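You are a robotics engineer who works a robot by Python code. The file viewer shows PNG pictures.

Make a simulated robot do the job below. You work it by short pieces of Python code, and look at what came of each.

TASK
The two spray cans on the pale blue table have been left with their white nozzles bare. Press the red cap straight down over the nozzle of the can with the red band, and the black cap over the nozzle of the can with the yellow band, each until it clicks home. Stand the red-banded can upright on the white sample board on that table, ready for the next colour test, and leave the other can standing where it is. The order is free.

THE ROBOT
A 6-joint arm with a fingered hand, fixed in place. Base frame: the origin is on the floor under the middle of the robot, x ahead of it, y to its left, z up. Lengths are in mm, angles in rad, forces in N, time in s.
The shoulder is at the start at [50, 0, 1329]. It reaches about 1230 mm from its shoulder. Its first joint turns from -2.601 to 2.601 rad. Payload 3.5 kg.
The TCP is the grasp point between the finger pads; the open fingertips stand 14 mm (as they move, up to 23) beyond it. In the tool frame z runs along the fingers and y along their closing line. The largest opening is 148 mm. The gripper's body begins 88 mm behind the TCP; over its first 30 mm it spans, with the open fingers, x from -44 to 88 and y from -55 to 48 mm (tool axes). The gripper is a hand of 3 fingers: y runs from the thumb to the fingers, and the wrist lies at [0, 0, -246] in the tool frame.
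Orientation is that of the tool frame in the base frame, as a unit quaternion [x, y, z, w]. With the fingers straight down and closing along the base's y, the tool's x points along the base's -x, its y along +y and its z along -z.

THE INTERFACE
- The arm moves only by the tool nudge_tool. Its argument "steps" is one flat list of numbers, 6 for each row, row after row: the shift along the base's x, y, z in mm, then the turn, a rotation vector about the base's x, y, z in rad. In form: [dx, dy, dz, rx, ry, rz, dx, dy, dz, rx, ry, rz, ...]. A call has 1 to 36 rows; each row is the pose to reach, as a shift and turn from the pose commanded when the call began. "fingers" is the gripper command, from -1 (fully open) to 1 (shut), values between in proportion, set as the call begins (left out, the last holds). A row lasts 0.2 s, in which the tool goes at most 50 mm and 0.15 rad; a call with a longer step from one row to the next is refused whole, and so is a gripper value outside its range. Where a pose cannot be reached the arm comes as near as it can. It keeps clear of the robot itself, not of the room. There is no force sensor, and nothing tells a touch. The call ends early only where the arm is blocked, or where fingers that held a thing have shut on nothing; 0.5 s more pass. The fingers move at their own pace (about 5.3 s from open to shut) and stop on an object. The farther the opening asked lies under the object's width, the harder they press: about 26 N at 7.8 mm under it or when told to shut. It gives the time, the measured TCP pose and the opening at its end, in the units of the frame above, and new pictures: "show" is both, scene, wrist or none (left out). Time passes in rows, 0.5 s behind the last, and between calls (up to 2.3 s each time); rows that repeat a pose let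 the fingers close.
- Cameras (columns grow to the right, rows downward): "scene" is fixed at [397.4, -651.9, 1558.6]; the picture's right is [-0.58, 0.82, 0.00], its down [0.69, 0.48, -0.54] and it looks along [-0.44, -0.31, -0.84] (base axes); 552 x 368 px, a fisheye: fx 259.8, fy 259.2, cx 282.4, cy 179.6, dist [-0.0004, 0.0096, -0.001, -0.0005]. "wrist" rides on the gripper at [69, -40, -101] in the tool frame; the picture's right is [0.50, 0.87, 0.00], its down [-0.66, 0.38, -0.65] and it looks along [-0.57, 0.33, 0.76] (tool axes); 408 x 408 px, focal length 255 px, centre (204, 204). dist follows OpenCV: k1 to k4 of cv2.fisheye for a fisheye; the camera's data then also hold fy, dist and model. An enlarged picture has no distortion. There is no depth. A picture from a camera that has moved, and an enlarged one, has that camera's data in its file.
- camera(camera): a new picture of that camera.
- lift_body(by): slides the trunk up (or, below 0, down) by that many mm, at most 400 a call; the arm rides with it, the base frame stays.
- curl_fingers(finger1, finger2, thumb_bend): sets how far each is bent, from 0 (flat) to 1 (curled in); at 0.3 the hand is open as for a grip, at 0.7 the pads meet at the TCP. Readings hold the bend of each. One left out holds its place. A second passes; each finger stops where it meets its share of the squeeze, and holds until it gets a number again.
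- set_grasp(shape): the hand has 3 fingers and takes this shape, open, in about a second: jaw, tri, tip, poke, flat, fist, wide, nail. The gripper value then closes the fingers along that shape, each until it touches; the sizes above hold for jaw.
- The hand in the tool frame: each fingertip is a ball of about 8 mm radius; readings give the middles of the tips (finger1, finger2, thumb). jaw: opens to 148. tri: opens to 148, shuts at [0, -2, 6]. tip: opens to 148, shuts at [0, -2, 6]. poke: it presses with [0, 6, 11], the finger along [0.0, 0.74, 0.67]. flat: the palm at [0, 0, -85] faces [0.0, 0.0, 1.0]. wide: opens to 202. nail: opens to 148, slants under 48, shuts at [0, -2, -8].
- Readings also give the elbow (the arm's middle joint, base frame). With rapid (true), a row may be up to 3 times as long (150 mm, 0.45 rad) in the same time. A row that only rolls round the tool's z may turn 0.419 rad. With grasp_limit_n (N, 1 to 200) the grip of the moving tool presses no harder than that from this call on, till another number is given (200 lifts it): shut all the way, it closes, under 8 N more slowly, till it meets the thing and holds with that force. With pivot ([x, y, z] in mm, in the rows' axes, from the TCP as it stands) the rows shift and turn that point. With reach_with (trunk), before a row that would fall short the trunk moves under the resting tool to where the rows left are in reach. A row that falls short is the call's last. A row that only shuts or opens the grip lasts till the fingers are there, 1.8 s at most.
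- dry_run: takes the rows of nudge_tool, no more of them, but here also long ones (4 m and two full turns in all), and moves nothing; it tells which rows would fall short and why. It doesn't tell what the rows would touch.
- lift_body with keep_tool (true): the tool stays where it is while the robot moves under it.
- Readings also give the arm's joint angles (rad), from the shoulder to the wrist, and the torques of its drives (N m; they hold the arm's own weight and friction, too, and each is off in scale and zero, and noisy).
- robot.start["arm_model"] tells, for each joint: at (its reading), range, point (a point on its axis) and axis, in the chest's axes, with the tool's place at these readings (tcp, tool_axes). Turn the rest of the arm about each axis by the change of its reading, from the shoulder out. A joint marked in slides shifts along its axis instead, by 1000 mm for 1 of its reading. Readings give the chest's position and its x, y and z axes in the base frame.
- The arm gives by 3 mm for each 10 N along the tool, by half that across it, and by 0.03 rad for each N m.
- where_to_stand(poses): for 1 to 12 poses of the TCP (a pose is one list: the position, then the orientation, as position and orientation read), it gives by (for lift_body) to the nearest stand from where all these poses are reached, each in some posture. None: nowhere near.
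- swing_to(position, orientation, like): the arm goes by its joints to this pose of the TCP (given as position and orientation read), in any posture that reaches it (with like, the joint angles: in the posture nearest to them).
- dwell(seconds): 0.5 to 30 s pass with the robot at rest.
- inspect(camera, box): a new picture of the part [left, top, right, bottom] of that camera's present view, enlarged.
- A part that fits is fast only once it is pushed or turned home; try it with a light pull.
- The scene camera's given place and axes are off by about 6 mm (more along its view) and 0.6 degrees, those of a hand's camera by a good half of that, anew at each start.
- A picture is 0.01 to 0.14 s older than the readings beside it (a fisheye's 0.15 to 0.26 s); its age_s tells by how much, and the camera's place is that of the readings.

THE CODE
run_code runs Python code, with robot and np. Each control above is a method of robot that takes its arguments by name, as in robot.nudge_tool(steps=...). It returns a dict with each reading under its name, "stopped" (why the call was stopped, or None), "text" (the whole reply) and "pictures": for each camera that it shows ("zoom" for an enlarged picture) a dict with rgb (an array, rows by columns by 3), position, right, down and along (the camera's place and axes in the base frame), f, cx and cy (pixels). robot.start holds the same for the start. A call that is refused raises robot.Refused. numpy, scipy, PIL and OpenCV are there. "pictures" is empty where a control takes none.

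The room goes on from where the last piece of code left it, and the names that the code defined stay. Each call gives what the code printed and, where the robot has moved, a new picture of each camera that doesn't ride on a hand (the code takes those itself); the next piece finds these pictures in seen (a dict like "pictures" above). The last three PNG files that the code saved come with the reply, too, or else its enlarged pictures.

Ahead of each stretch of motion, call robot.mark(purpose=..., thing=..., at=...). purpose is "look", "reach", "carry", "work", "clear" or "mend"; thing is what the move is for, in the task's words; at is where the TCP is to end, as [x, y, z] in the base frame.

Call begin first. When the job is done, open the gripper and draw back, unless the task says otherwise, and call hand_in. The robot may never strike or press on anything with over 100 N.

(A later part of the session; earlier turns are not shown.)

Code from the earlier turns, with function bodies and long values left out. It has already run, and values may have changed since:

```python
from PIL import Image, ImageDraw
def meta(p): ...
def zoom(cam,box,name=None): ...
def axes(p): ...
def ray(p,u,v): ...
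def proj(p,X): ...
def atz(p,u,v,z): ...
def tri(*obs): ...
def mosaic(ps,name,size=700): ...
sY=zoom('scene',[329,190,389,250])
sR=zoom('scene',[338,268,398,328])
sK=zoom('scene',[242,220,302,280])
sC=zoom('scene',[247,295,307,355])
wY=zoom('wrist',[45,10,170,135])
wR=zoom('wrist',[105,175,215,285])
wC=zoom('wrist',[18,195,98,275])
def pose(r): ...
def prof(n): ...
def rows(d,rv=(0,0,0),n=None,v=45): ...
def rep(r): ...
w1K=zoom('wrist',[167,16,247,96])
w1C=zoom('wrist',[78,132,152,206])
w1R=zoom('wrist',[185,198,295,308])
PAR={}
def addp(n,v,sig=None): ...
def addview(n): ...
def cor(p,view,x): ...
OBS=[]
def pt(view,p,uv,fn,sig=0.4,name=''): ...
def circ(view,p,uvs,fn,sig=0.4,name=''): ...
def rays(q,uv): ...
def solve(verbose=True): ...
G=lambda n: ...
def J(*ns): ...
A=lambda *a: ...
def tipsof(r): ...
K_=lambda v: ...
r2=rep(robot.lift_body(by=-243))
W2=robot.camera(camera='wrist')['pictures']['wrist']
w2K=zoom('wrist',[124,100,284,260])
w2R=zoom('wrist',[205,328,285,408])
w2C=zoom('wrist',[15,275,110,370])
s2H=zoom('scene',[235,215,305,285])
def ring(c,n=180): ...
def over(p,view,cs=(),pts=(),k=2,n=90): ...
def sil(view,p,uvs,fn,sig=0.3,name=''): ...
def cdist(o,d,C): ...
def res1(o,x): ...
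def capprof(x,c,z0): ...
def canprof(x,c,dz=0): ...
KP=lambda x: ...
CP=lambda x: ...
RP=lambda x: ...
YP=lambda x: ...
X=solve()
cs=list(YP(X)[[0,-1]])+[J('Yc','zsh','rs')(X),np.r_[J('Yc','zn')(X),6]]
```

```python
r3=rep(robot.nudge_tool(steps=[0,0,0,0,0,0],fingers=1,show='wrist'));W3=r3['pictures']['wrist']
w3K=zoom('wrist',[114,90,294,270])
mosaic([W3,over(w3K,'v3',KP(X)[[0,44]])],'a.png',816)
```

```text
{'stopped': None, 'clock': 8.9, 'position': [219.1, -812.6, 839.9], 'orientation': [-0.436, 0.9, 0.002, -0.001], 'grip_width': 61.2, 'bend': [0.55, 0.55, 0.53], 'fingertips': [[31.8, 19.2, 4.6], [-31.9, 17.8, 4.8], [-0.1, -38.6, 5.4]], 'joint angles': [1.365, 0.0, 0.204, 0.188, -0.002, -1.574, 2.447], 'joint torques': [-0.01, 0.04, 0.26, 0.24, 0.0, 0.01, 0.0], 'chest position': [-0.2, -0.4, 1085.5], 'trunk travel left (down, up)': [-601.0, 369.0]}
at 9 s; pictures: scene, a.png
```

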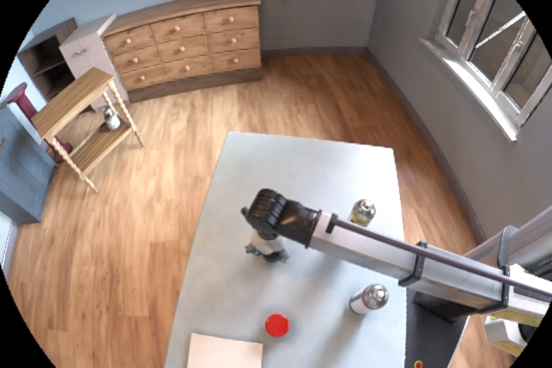

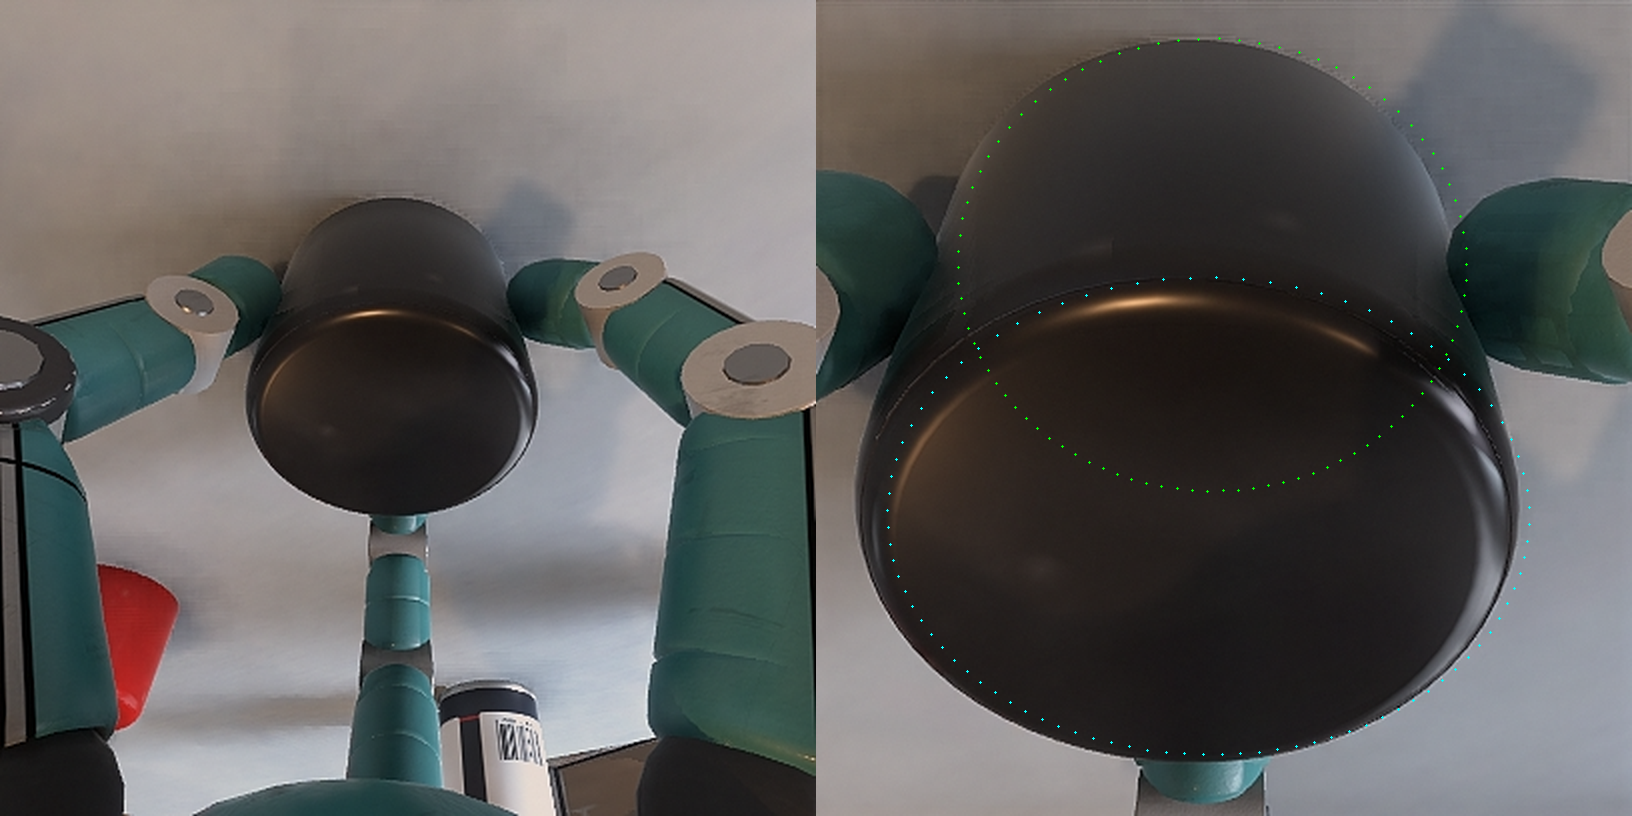

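```python
robot.mark(purpose='carry',thing='black cap',at=[17,-647,1034])
r4=rep(robot.lift_body(by=195))
W4=robot.camera(camera='wrist')['pictures']['wrist']
w4K=zoom('wrist',[114,90,294,270]);s4H=zoom('scene',[232,190,302,260])
mosaic([W4,w4K],'a.png',816);mosaic([over(s4H,'scene',[],tipsof(r4))],'b.png',None)
```

```text
{'stopped': None, 'clock': 11.7, 'position': [219.9, -814.4, 1035.8], 'orientation': [-0.436, 0.9, 0.002, -0.001], 'grip_width': 61.2, 'bend': [0.54, 0.55, 0.53], 'fingertips': [[31.8, 19.2, 4.6], [-30.8, 19.3, 5.1], [-0.1, -38.6, 5.4]], 'joint angles': [1.365, 0.0, 0.204, 0.188, -0.002, -1.574, 2.447], 'joint torques': [0.02, 0.03, 0.17, 0.14, 0.0, 0.01, 0.0], 'chest position': [0.9, -0.5, 1281.3], 'trunk travel left (down, up)': [-796.0, 174.0]}
at 12 s; pictures: scene, a.png, b.png
```

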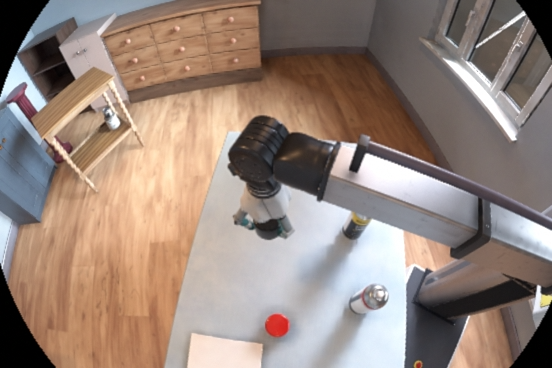

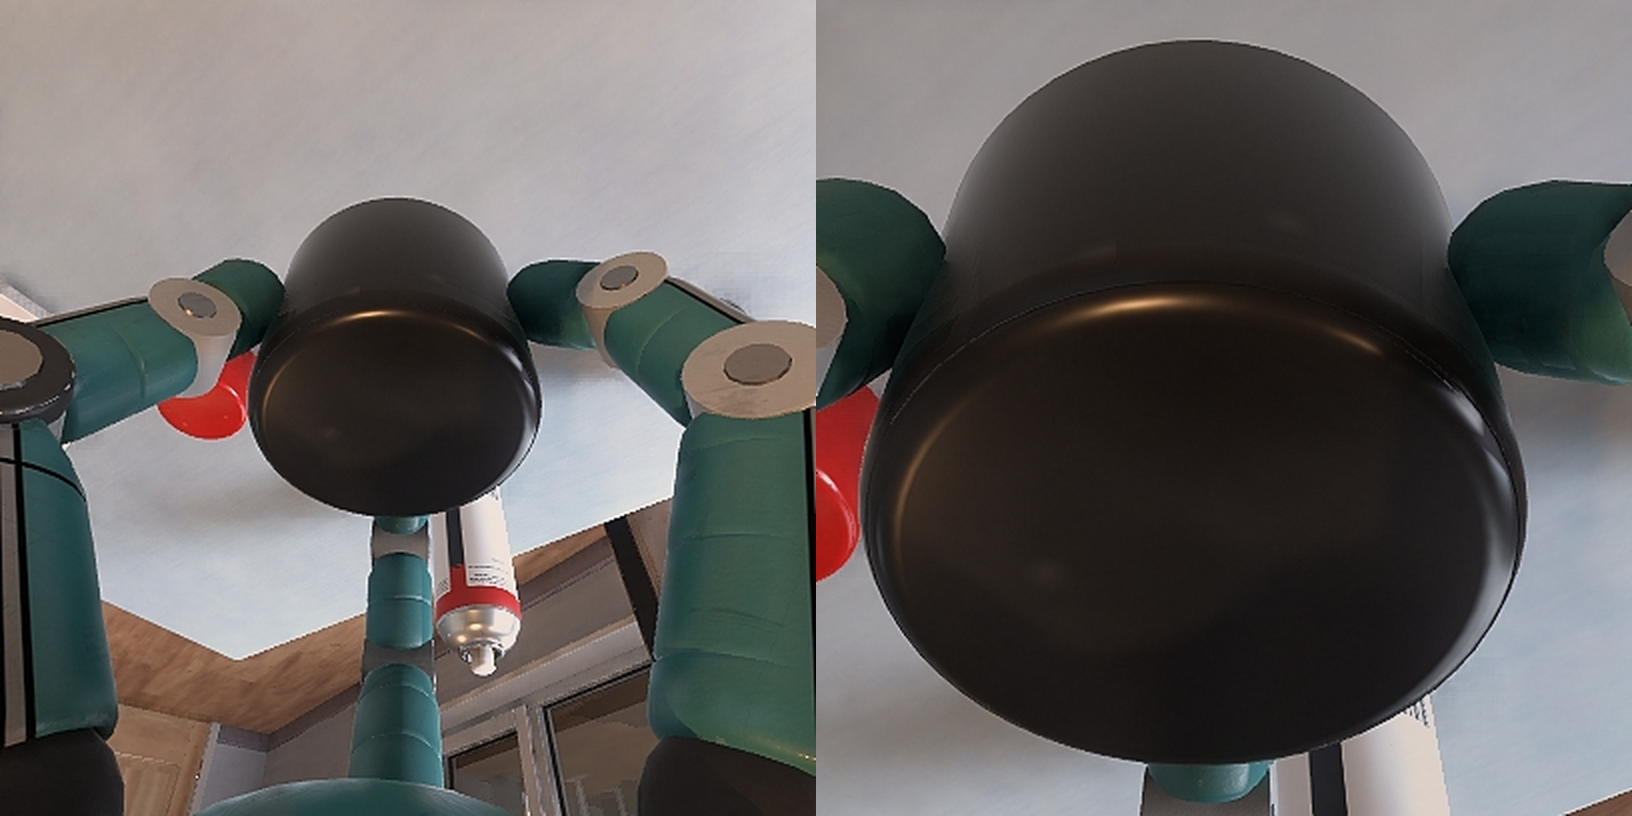

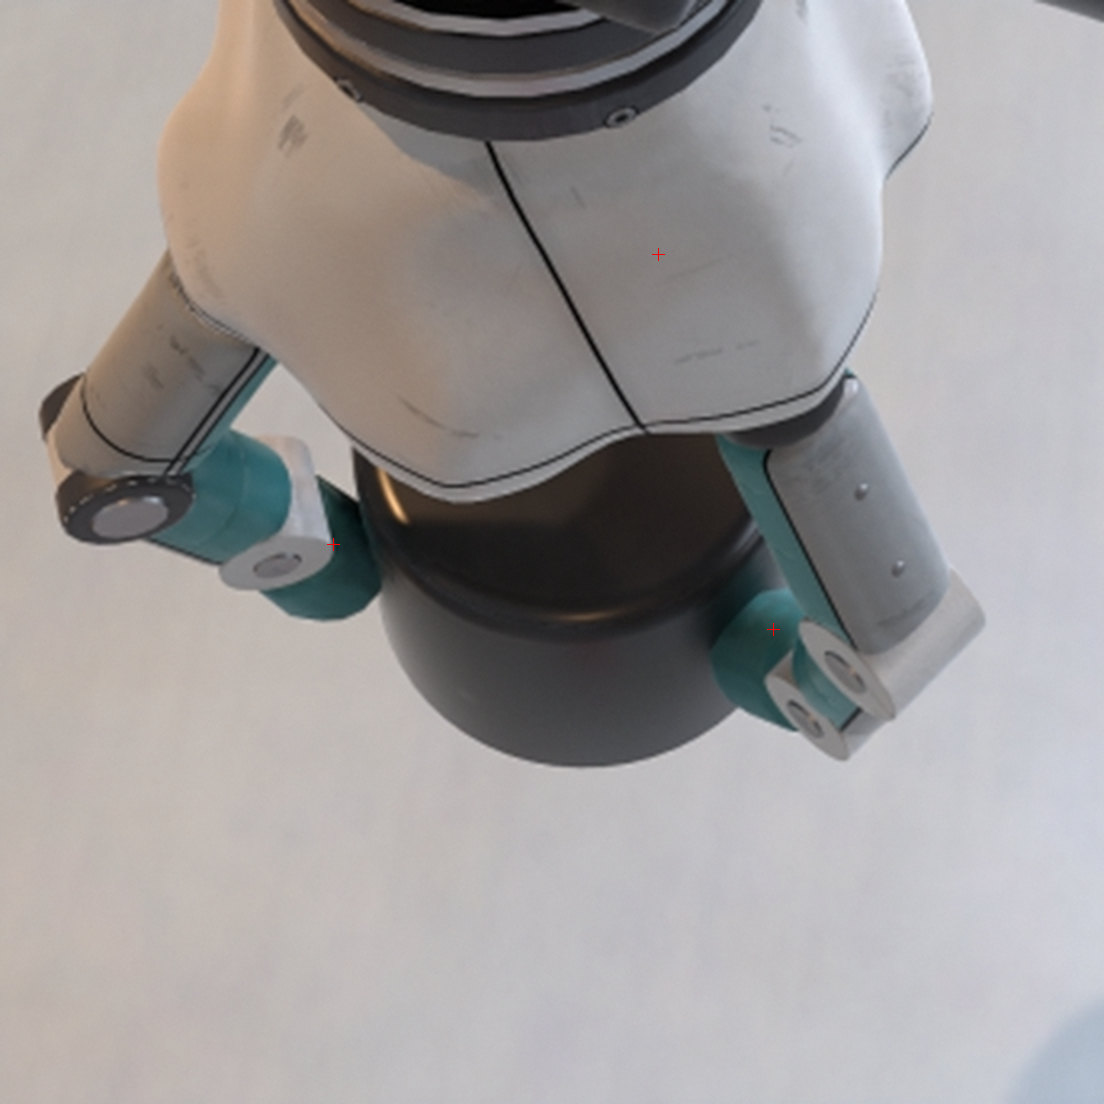

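```python
w4R=zoom('wrist',[195,255,285,345])
r5=rep(robot.nudge_tool(steps=rows([-203,165.8,0]),show='wrist'));W5=r5['pictures']['wrist']
w5K=zoom('wrist',[114,90,294,270]);w5Y=zoom('wrist',[134,20,264,150]);s5=zoom('scene',[329,180,399,250])
mosaic([W5,w5K],'a.png',816)
cs=list(YP(X)[[0,-1]])
mosaic([over(w5Y,'v5',cs),over(s5,'scene',cs,k=1.5)],'b.png',None)
```

```text
{'stopped': None, 'clock': 14.0, 'position': [17.5, -647.7, 1035.9], 'orientation': [-0.436, 0.9, 0.002, -0.001], 'grip_width': 61.2, 'bend': [0.54, 0.55, 0.53], 'fingertips': [[31.8, 19.2, 4.6], [-30.8, 19.3, 5.1], [-0.1, -38.6, 5.4]], 'joint angles': [1.62, 0.0, 0.112, 0.098, -0.002, -1.574, 2.19], 'joint torques': [-0.24, 0.04, 0.37, 0.42, -0.06, -0.03, 0.05], 'chest position': [0.9, -0.3, 1281.3], 'trunk travel left (down, up)': [-796.0, 174.0]}
at 14 s; pictures: scene, a.png, b.png
```

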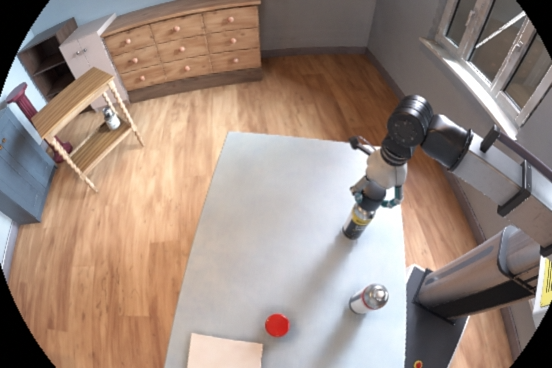

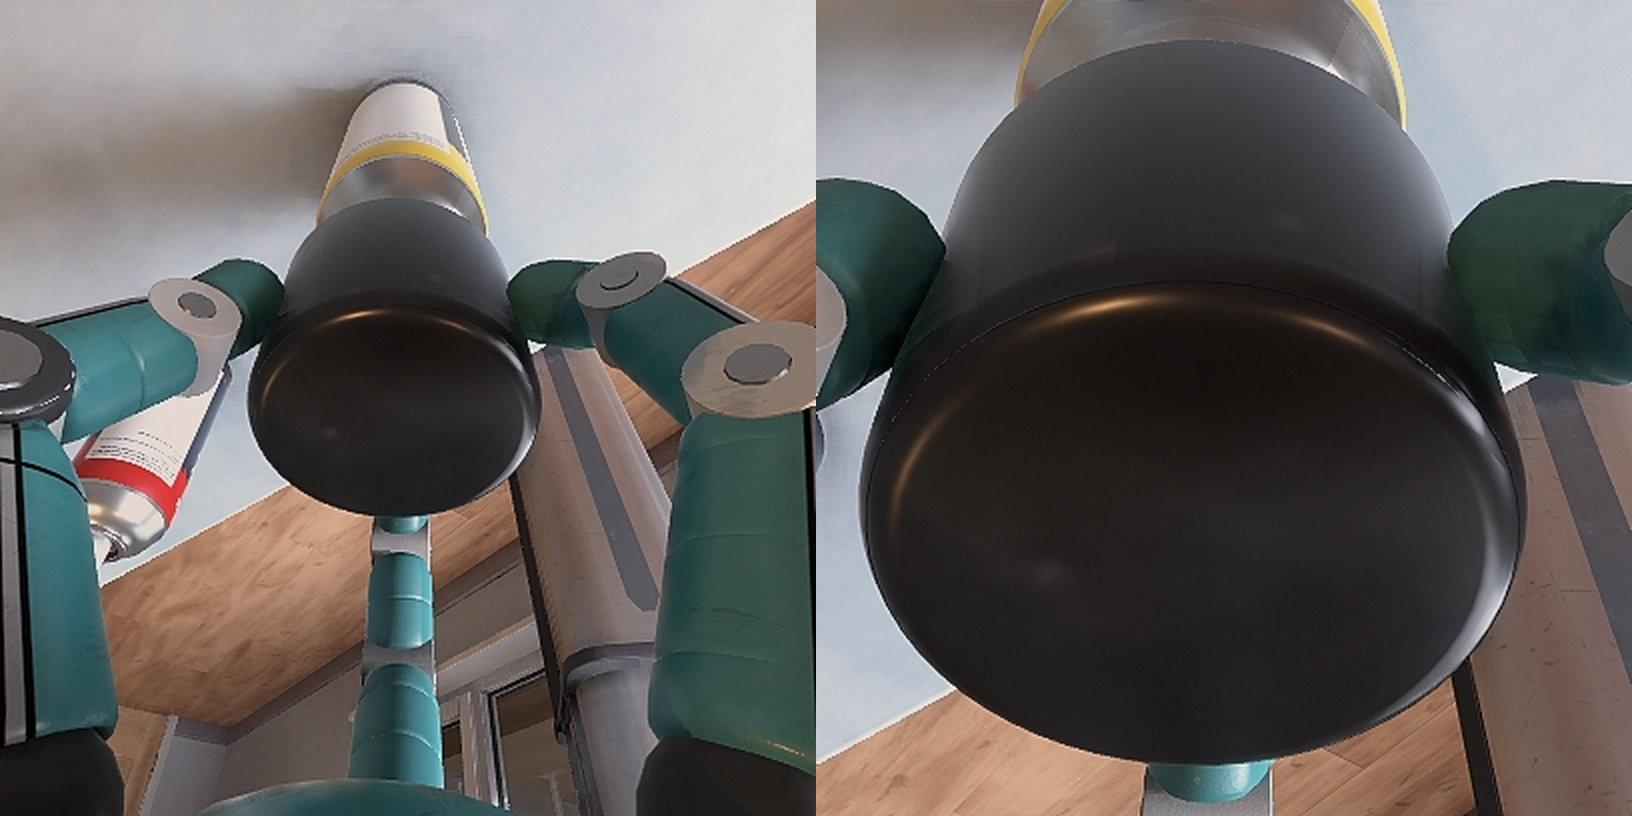

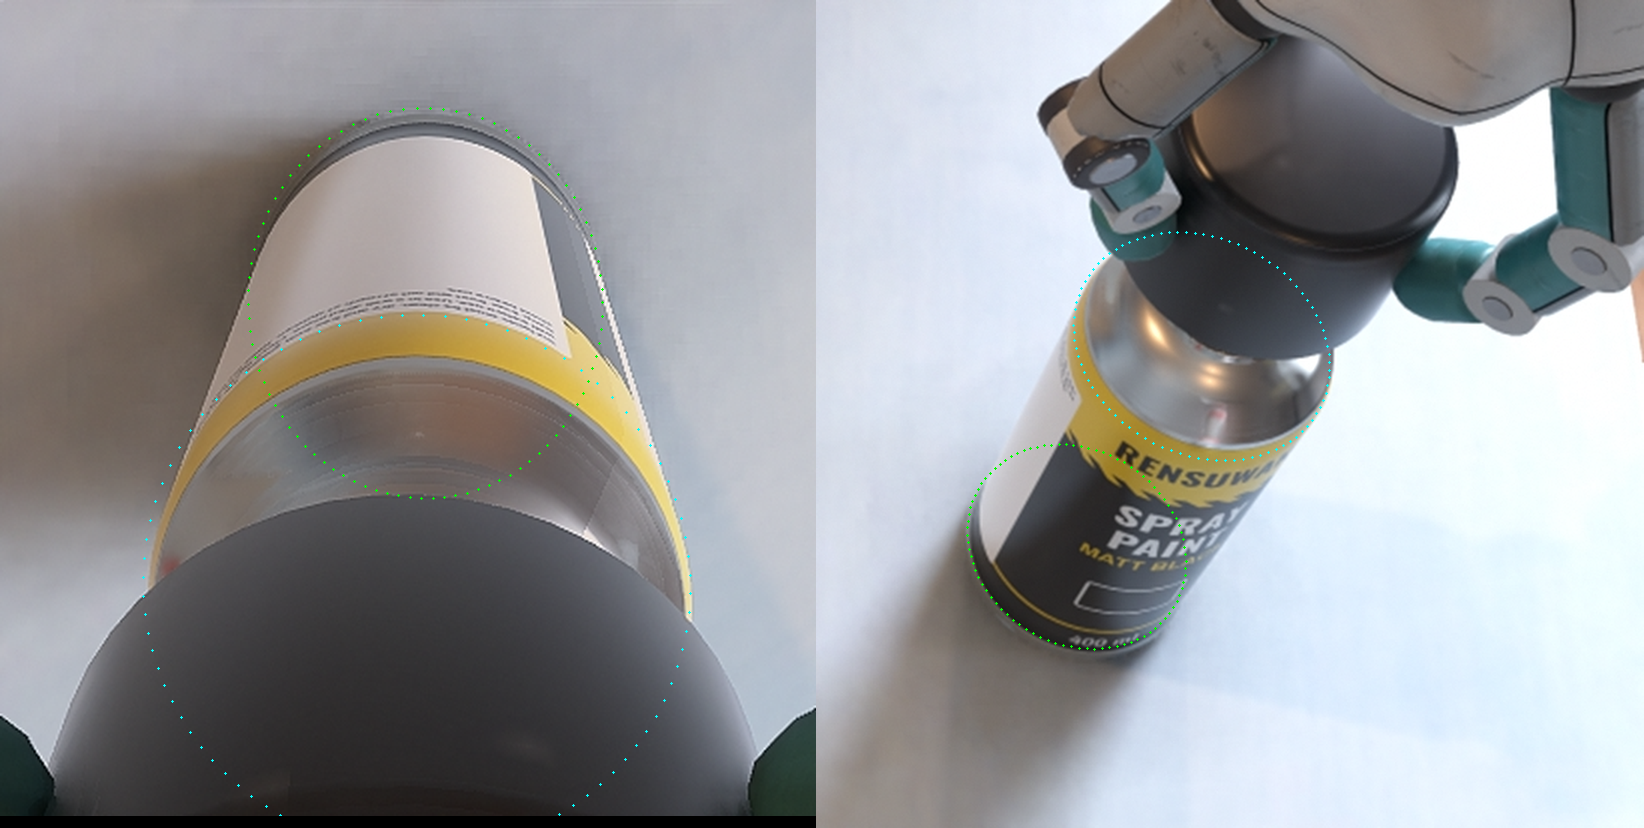

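```python
from scipy.ndimage import map_coordinates, gaussian_filter
def edges(p,view,c,a0,a1,n=12,win=5,chroma=False,thr=2.0):
    # points of circle c, angles (deg) measured from the direction toward the camera, snapped to the picture's edge
    q=cor(p,view,X);b=np.arctan2(q['position'][1]-c[1],q['position'][0]-c[0]);t=b+np.radians(np.linspace(a0,a1,n))
    f=lambda t:proj(q,np.c_[c[0]+c[3]*np.cos(t),c[1]+c[3]*np.sin(t),np.full(len(t),c[2])])
    U=f(t);T=f(t+.01)-U;return snap(p,U,T,win,chroma,thr)
def snap(p,U,T,win=5,chroma=False,thr=2.0):
    N=np.c_[T[:,1],-T[:,0]]/np.linalg.norm(T,axis=1)[:,None]
    im=p['rgb'].astype(float)
    if chroma: im=im-im.mean(2,keepdims=True)
    im=gaussian_filter(im,(.6,.6,0));ss=np.arange(-win,win+.01,.125);out=[]
    for u,nn in zip(U,N):
        if min(u)<win+2 or max(u)>im.shape[0]-win-2: continue
        v=0
        for k in(-1.5,0,1.5):
            P=u+ss[:,None]*nn+k*np.array([-nn[1],nn[0]])-.5
            v=v+np.stack([map_coordinates(im[...,ch],[P[:,1],P[:,0]],order=1) for ch in range(3)],1)/3
        g=np.linalg.norm(v[8:]-v[:-8],axis=1);i=g.argmax()
        if g[i]>thr and 0<i<len(g)-1:
            w_=np.clip(g-.6*g[i],0,None)*(np.abs(np.arange(len(g))-i)<12);out.append(u+nn*(w_@ss[4:-4])/w_.sum())
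    return np.array(out)
def sides(p,view,c,rad,z0,z1,n=4,win=5,which=(1,-1),thr=3):
    q=cor(p,view,X);e=q['position'][:2]-c[:2];b=np.arctan2(e[1],e[0]);out=[]
    for sg in which:
        t=b+sg*np.arccos(rad/np.linalg.norm(e));zz=np.linspace(z0,z1,n);f=lambda zz:proj(q,np.c_[np.full(n,c[0]+rad*np.cos(t)),np.full(n,c[1]+rad*np.sin(t)),zz])
        out+=list(snap(p,f(zz),f(zz+1)-f(zz),win,False,thr))
    return np.array(out)
def marks(im,uv,k):
    im=Image.fromarray(im);d=ImageDraw.Draw(im)
    for u,v in np.array(uv)*k: d.ellipse([u-3.5,v-3.5,u+2.5,v+2.5],outline='blue')
    return np.array(im)
addview('v5')
OBS[:]=[o for o in OBS if o[6] not in('Rsh','Ysh')]
sh=lambda n:J(n,'zsh','rs')
E={}
for p,v,n,win in((wY,'v0','Yc',5),(sY,'scene','Yc',4),(w5Y,'v5','Yc',9),(wR,'v0','Rc',5),(w1R,'v1','Rc',5),(sR,'scene','Rc',4)):
    E[v,n]=edges(p,v,sh(n)(X),-62,62,9,win,True);circ(v,p,E[v,n],sh(n),.2,n[0]+'sh')
e1=sides(w5Y,'v5',X['Yc'],32.4,860,940,4,5);sil('v5',w5Y,e1,YP,name='Ys')
e2=sides(wY,'v0',X['Yc'],32.4,925,943,2,6);sil('v0',wY,e2,YP,name='Ys')
e3=sides(sY,'scene',X['Yc'],32.4,830,940,4,4);sil('scene',sY,e3,YP,name='Ys')
addp('H5',[20.5,-646.5,1001]);X['H5']=PAR['H5'][0]
bot=lambda n:J(n,'rc');HP=lambda n:(lambda x:capprof(x,x[n],x[n][2]))
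e4=edges(w5Y,'v5',bot('H5')(X),-60,60,9,14);circ('v5',w5Y,e4,bot('H5'),.2,'Hbot')
e5=edges(w5K,'v5',HP('H5')(X)[43],115,245,9,10);sil('v5',w5K,np.r_[e5,(A([859,510],[1526,510])-[816,0])/2],HP('H5'),.3,'Hs')
circ('scene',s5,(A([1135,285],[1180,329],[1230,353],[1280,359],[1335,347],[1370,322])-[816,0])/1.5,bot('H5'),.3,'Hbot')
sil('scene',s5,(A([1458,160],[1450,200])-[816,0])/1.5,HP('H5'),.3,'Hs')
X=solve()
print('offset can-cap',X['Yc']-X['H5'][:2])
cs=[sh('Yc')(X),bot('H5')(X),HP('H5')(X)[41]]
mosaic([marks(over(w5Y,'v5',cs),np.r_[e1,e4,E['v5','Yc']],2),over(s5,'scene',cs,k=1.5)],'b.png',None)
mosaic([marks(over(wY,'v0',cs[:1]),np.r_[e2,E['v0','Yc']],2),marks(over(sY,'scene',cs[:1],k=1.5),np.r_[e3,E['scene','Yc']],1.5)],'a.png',None)
```

```text
scene [1.1804, -2.1172, 0.245, 0.0083, -0.0031, -0.0019] +- 
wrist [2.5665, -2.2846, 4.6549, -0.0014, -0.0022, -0.0015] +- 
v0 [0.114, 0.3972, 0.1262, 0.0016, -0.0002, -0.0024] +- 
v1 [0.2345, 0.2207, -0.374, -0.0014, -0.0034, 0.0032] +- 
spA [ 375.11 -663.55  855.05] +- [0.86 0.9  2.21]
spB [ 407.55 -661.25  855.33] +- [0.89 0.94 2.21]
spK [ 233.8  -817.42  855.13] +- [0.96 0.95 2.2 ]
b1 [ 456.54 -674.39] +- [0.95 1.02]
b2 [ 558.76 -612.21] +- [1.17 1.18]
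zb [815.78] +- [2.27]
zt [803.67] +- [2.23]
tc [ 570.26 -149.49] +- [3.91 4.18]
Rc [ 208.9  -511.33] +- [0.8  0.71]
Yc [  17.96 -647.09] +- [1.   0.82]
zn [980.21] +- [2.09]
Kc [ 220.43 -814.21] +- [0.95 0.91]
Cc [ 390.47 -672.  ] +- [0.83 0.9 ]
rc [32.41] +- [0.14]
zsh [948.53] +- [2.08]
rs [31.46] +- [0.13]
ze [853.34] +- [2.17]
v2 [0.0335, 0.2243, -0.0375, 0.0006, 0.0004, -0.0037] +- 
hc [51.14] +- [0.48]
rt [32.05] +- [0.13]
rr [4.35] +- [0.91]
rse [30.79] +- [0.15]
rb [32.33] +- [0.1]
lab [ 214.46 -542.38  823.23] +- [0.84 1.52 2.43]
v5 [-0.2151, -1.6247, 0.4034, -0.0015, 0.0016, 0.0019] +- 
H5 [  18.54 -649.7   999.51] +- [0.99 0.82 2.  ]
[('spA', 'scene', 0.08), ('spA', 'v0', 0.04), ('spA', 'v1', 0.09), ('spB', 'scene', 0.09), ('spB', 'v0', 0.08), ('spB', 'v1', 0.05), ('spK', 'scene', 0.14), ('spK', 'v1', 0.08), ('b1', 'scene', 0.22), ('b1', 'v1', 0.03), ('b1b', 'v1', 0.28), ('b2', 'scene', 0.12), ('b2', 'v1', 0.09), ('b2', 'v0', 0.13), ('b2b', 'v0', 0.29), ('tc', 'v0', 1.53), ('tc', 'v1', 0.99), ('Rn', 'scene', 0.36), ('Rn', 'v0', 0.32), ('Rn', 'v1', 0.07), ('Yn', 'scene', 0.48), ('Yn', 'v0', 0.27), ('th0', 'scene', 1.18), ('f20', 'scene', 1.07), ('th1', 'scene', 0.82), ('f21', 'scene', 1.6), ('Kbot', 'scene', 0.43), ('Cbot', 'v1', 0.19), ('Cbot', 'v0', 0.22), ('spK', 'v2', 0.05), ('Kbot', 'v2', 0.24), ('Ks', 'v1', 0.25), ('Ks', 'scene', 0.13), ('Ks', 'v2', 0.36), ('Cs', 'scene', 0.2), ('Cs', 'v1', 0.39), ('Cs', 'v0', 0.63), ('Cs', 'v2', 0.18), ('Cseam', 'v1', 0.4), ('Kseam', 'v2', 0.09), ('Cseam', 'v2', 0.08), ('Kseam', 'v1', 0.08), ('Rs', 'v2', 0.14), ('Rs', 'v1', 0.33), ('lab', 'v2', 0.06), ('lab', 'v1', 0.06), ('Ysh', 'v0', 0.04), ('Ysh', 'scene', 0.13), ('Ysh', 'v5', 0.19), ('Rsh', 'v0', 0.06), ('Rsh', 'v1', 0.04), ('Rsh', 'scene', 0.04), ('Ys', 'v5', 0.17),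 ('Ys', 'v0', 0.03), ('Ys', 'scene', 0.19), ('Hbot', 'v5', 0.12), ('Hs', 'v5', 0.12), ('Hbot', 'scene', 0.46), ('Hs', 'scene', 0.66)]
offset can-cap [-0.58  2.61]
at 14 s; pictures: b.png, a.png
```

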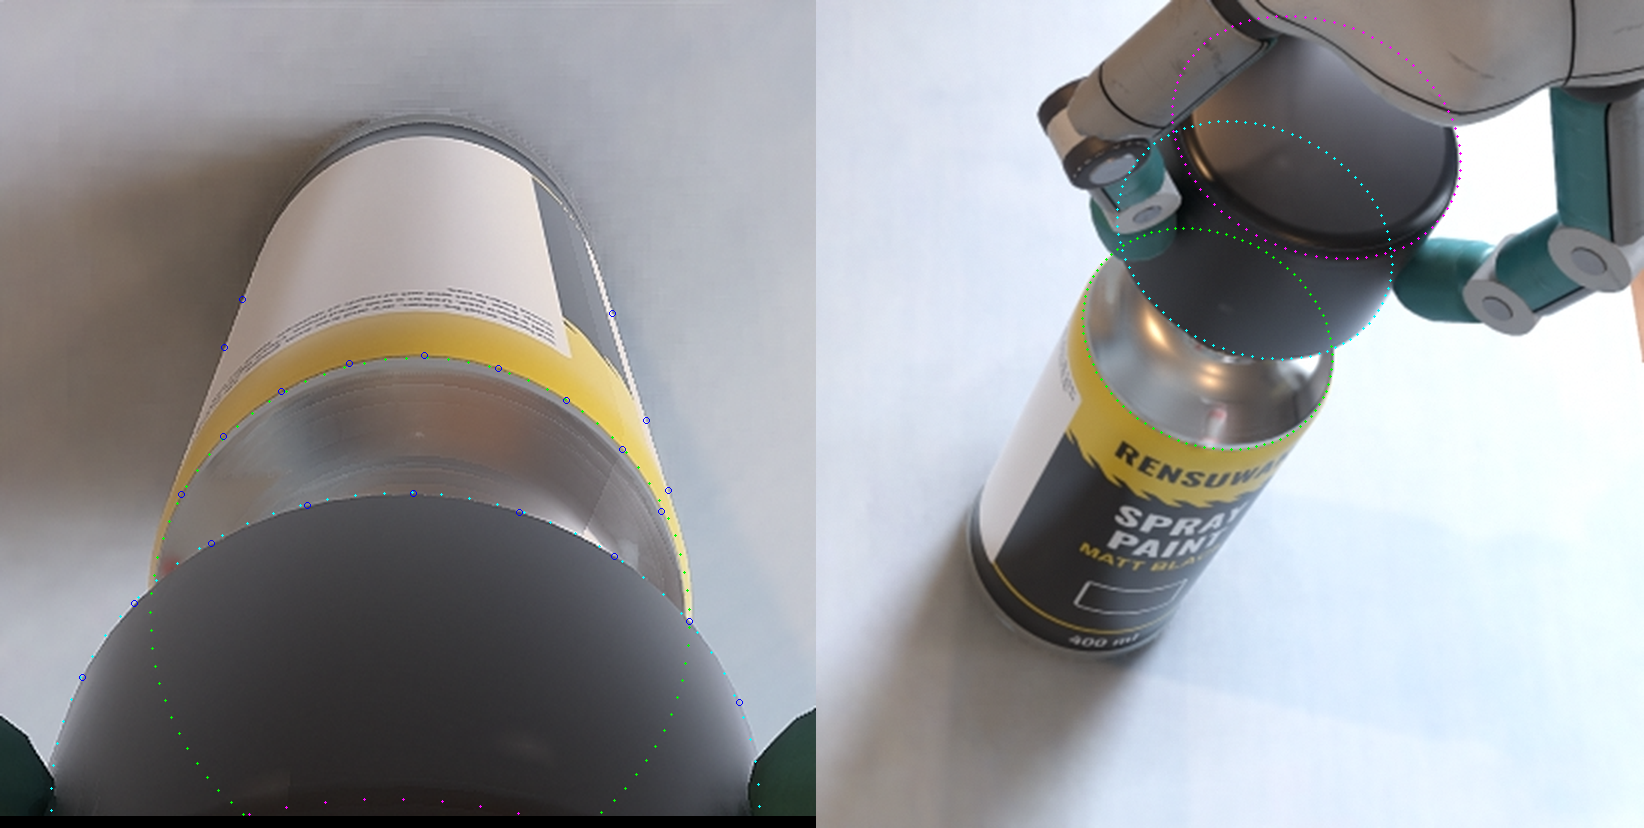

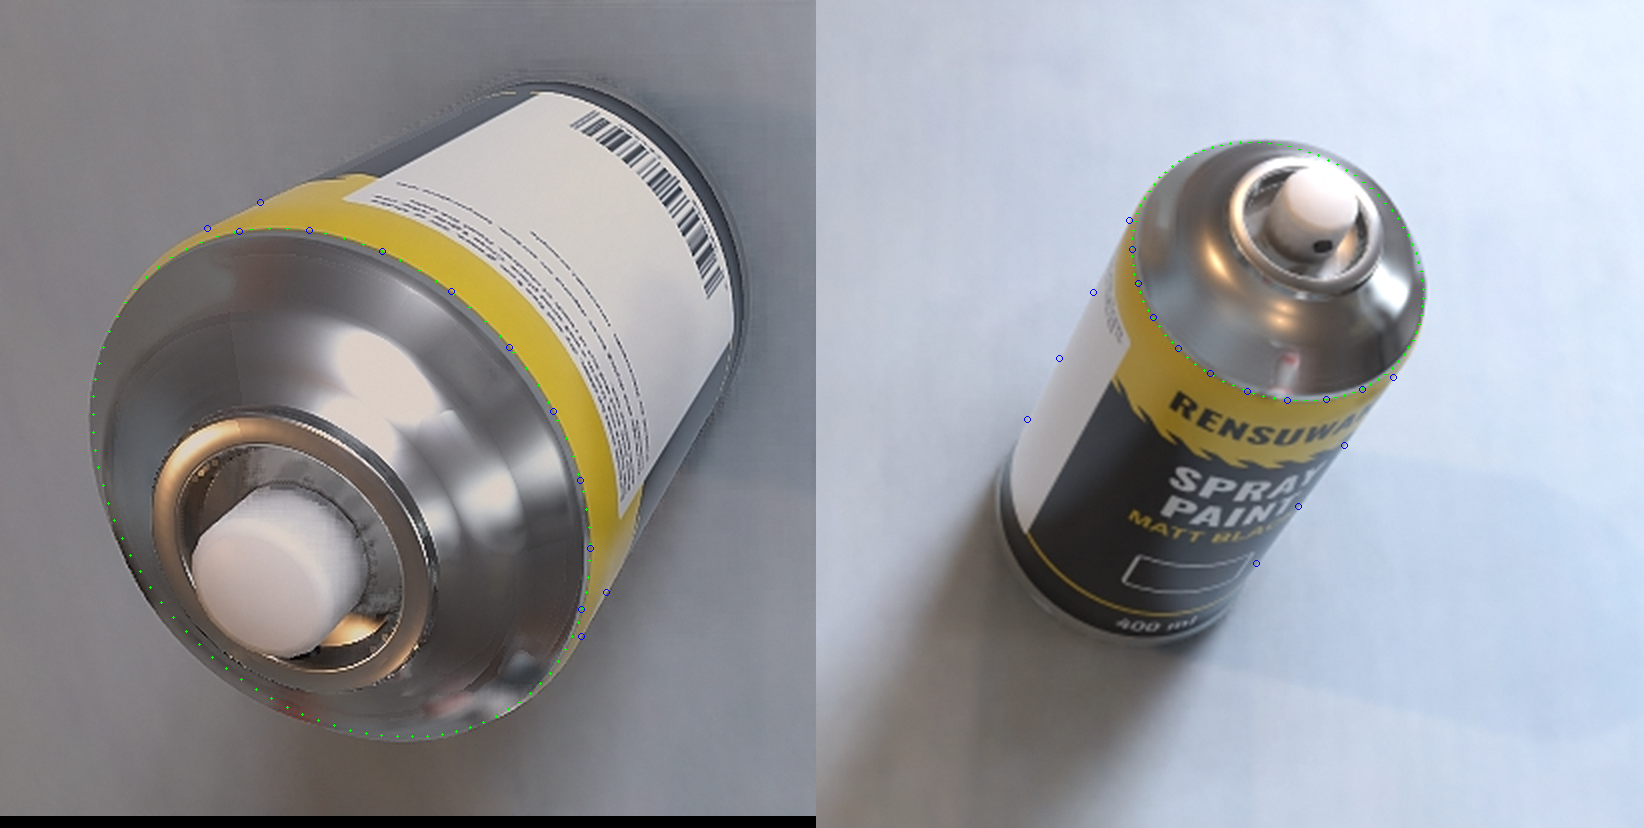

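```python
robot.mark(purpose='carry',thing='black cap',at=[17,-645,1000])
r=rep(robot.nudge_tool(steps=rows([-0.6,2.8,0],n=1)))
r6=rep(robot.lift_body(by=-34))
w6=zoom('wrist',[129,45,269,185]);w6K=zoom('wrist',[114,90,294,270]);s6=zoom('scene',[336,184,396,244])
X['H6']=X['H5']+[-.6,2.8,-34]
cs=[sh('Yc')(X),bot('H6')(X),HP('H6')(X)[41]]
mosaic([over(w6,'v5',cs),over(s6,'scene',cs,k=1.5)],'b.png',None)
```

```text
{'stopped': None, 'clock': 14.5, 'position': [16.1, -644.3, 1036.0], 'orientation': [-0.436, 0.9, 0.002, -0.001], 'grip_width': 61.2, 'bend': [0.54, 0.55, 0.53], 'fingertips': [[31.8, 19.2, 4.6], [-30.8, 19.3, 5.1], [-0.1, -38.6, 5.4]], 'joint angles': [1.621, 0.0, 0.11, 0.096, -0.002, -1.574, 2.189], 'joint torques': [0.27, 0.03, 0.46, 0.41, 0.01, 0.06, -0.02], 'chest position': [0.8, -0.3, 1281.3], 'trunk travel left (down, up)': [-796.0, 174.0]}
{'stopped': None, 'clock': 15.4, 'position': [16.0, -644.5, 1000.9], 'orientation': [-0.436, 0.9, 0.002, -0.001], 'grip_width': 61.2, 'bend': [0.54, 0.55, 0.53], 'fingertips': [[31.8, 19.2, 4.6], [-30.8, 19.3, 5.1], [-0.1, -38.6, 5.4]], 'joint angles': [1.621, 0.0, 0.11, 0.096, -0.002, -1.574, 2.189], 'joint torques': [0.13, 0.03, 0.08, 0.2, 0.01, 0.01, -0.01], 'chest position': [-0.5, 0.1, 1246.9], 'trunk travel left (down, up)': [-762.0, 208.0]}
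at 15 s; pictures: scene, b.png
```

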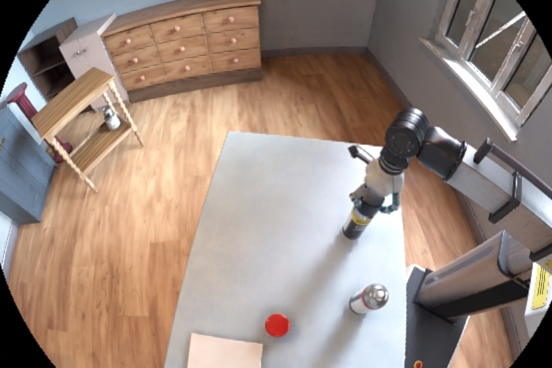

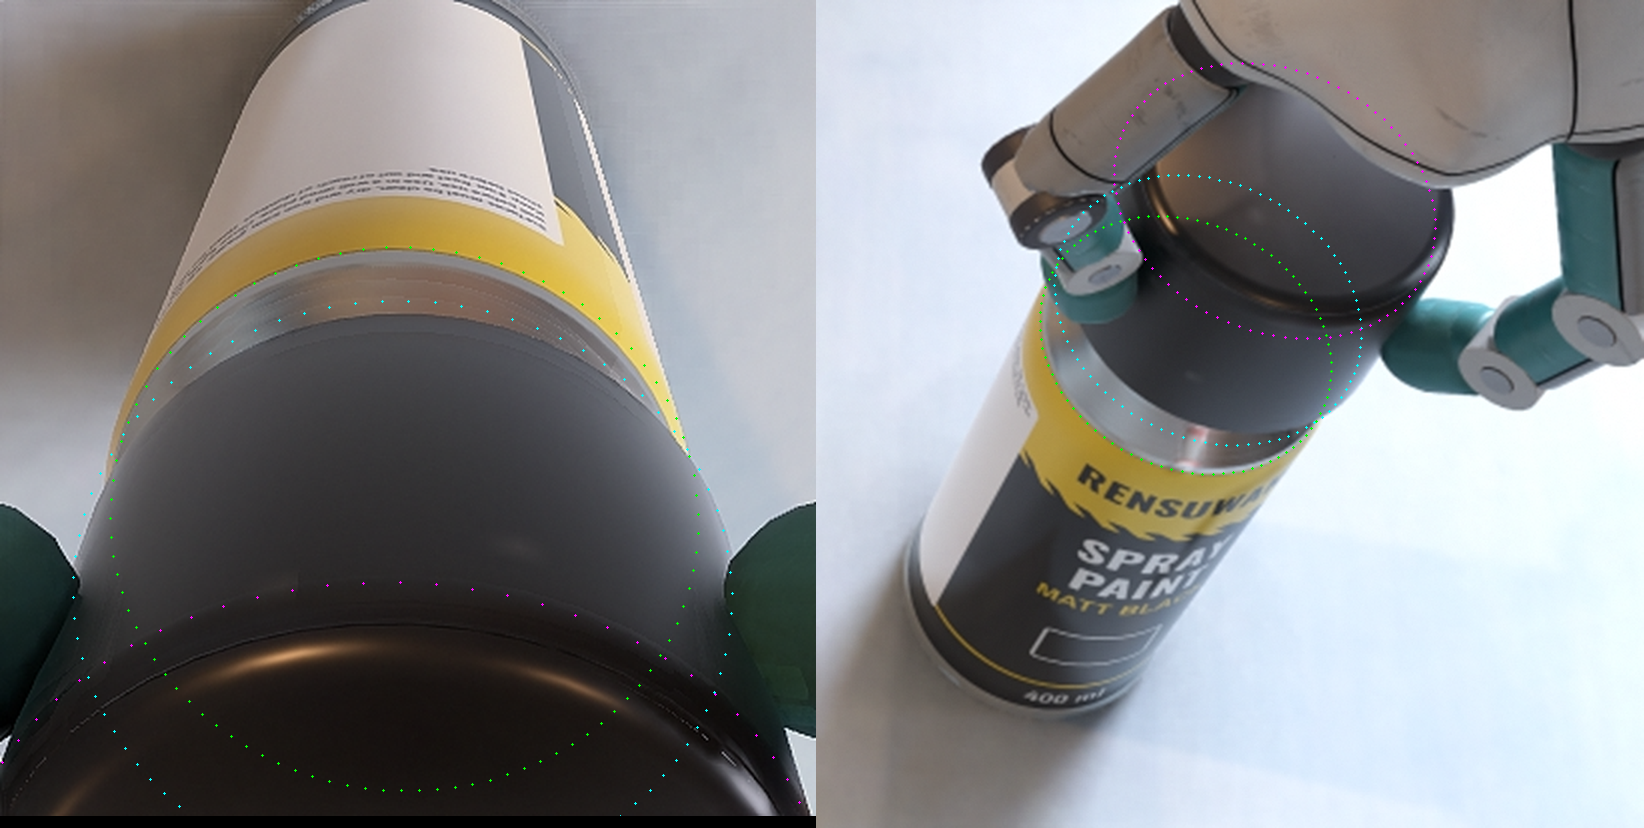

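```python
print(meta(w6),meta(s6))
w6=zoom('wrist',[129,45,269,185]);w6K=zoom('wrist',[114,90,294,270]);s6=zoom('scene',[336,184,396,244])
print(meta(w6),meta(s6))
mosaic([over(w6,'v5',cs),over(s6,'scene',cs,k=1.5)],'b.png',None)
```

```text
{'position': array([   6.4, -722.1, 1102.1]), 'right': array([-0.99,  0.14,  0.  ]), 'down': array([0.11, 0.75, 0.66]), 'along': array([ 0.09,  0.65, -0.75]), 'f': 743.1, 'cx': 218.6, 'cy': 463.4, 'age_s': 0.138} {'position': array([ 397.4, -651.9, 1558.6]), 'right': array([-0.58,  0.82,  0.  ]), 'down': array([ 0.69,  0.48, -0.54]), 'along': array([-0.44, -0.31, -0.84]), 'f': 2055.4, 'cx': -430.8, 'cy': -21.1, 'age_s': 0.229}
{'position': array([   6.4, -722.1, 1102.1]), 'right': array([-0.99,  0.14,  0.  ]), 'down': array([0.11, 0.75, 0.66]), 'along': array([ 0.09,  0.65, -0.75]), 'f': 743.1, 'cx': 218.6, 'cy': 463.4, 'age_s': 0.138} {'position': array([ 397.4, -651.9, 1558.6]), 'right': array([-0.58,  0.82,  0.  ]), 'down': array([ 0.69,  0.48, -0.54]), 'along': array([-0.44, -0.31, -0.84]), 'f': 2055.4, 'cx': -430.8, 'cy': -21.1, 'age_s': 0.229}
at 15 s; pictures: b.png
```

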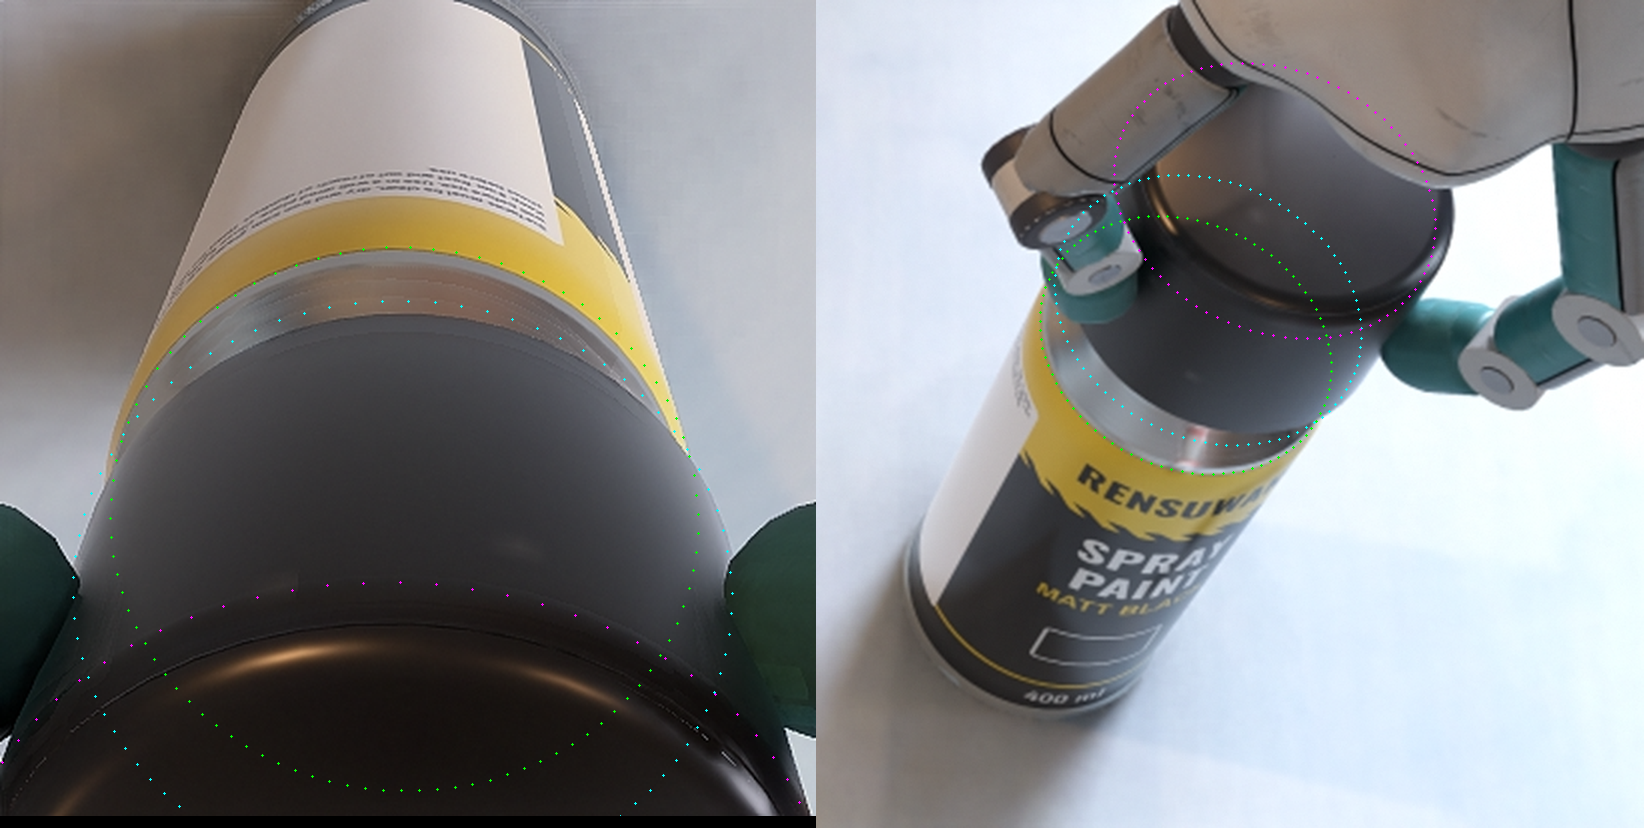

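```python
r6=rep(robot.dwell(seconds=0.5))
w6=zoom('wrist',[129,45,269,185]);w6K=zoom('wrist',[114,90,294,270]);s6=zoom('scene',[336,184,396,244])
print(meta(w6))
mosaic([over(w6,'v6',cs),over(s6,'scene',cs,k=1.5)],'b.png',None)
```

```text
{'stopped': None, 'clock': 15.9, 'position': [17.2, -645.7, 1003.1], 'orientation': [-0.436, 0.9, 0.002, -0.001], 'grip_width': 61.2, 'bend': [0.54, 0.55, 0.53], 'fingertips': [[31.8, 19.2, 4.6], [-30.8, 19.3, 5.1], [-0.1, -38.6, 5.4]], 'joint angles': [1.621, 0.0, 0.11, 0.096, -0.002, -1.574, 2.189], 'joint torques': [-0.16, 0.03, 0.0, -0.02, 0.0, 0.02, 0.0], 'chest position': [-0.9, -0.1, 1247.3], 'trunk travel left (down, up)': [-762.0, 208.0]}
{'position': array([   6.7, -723.2, 1101.8]), 'right': array([-0.99,  0.15,  0.  ]), 'down': array([0.11, 0.75, 0.66]), 'along': array([ 0.09,  0.65, -0.76]), 'f': 743.1, 'cx': 218.6, 'cy': 463.4, 'age_s': 0.113}
at 16 s; pictures: scene, b.png
```

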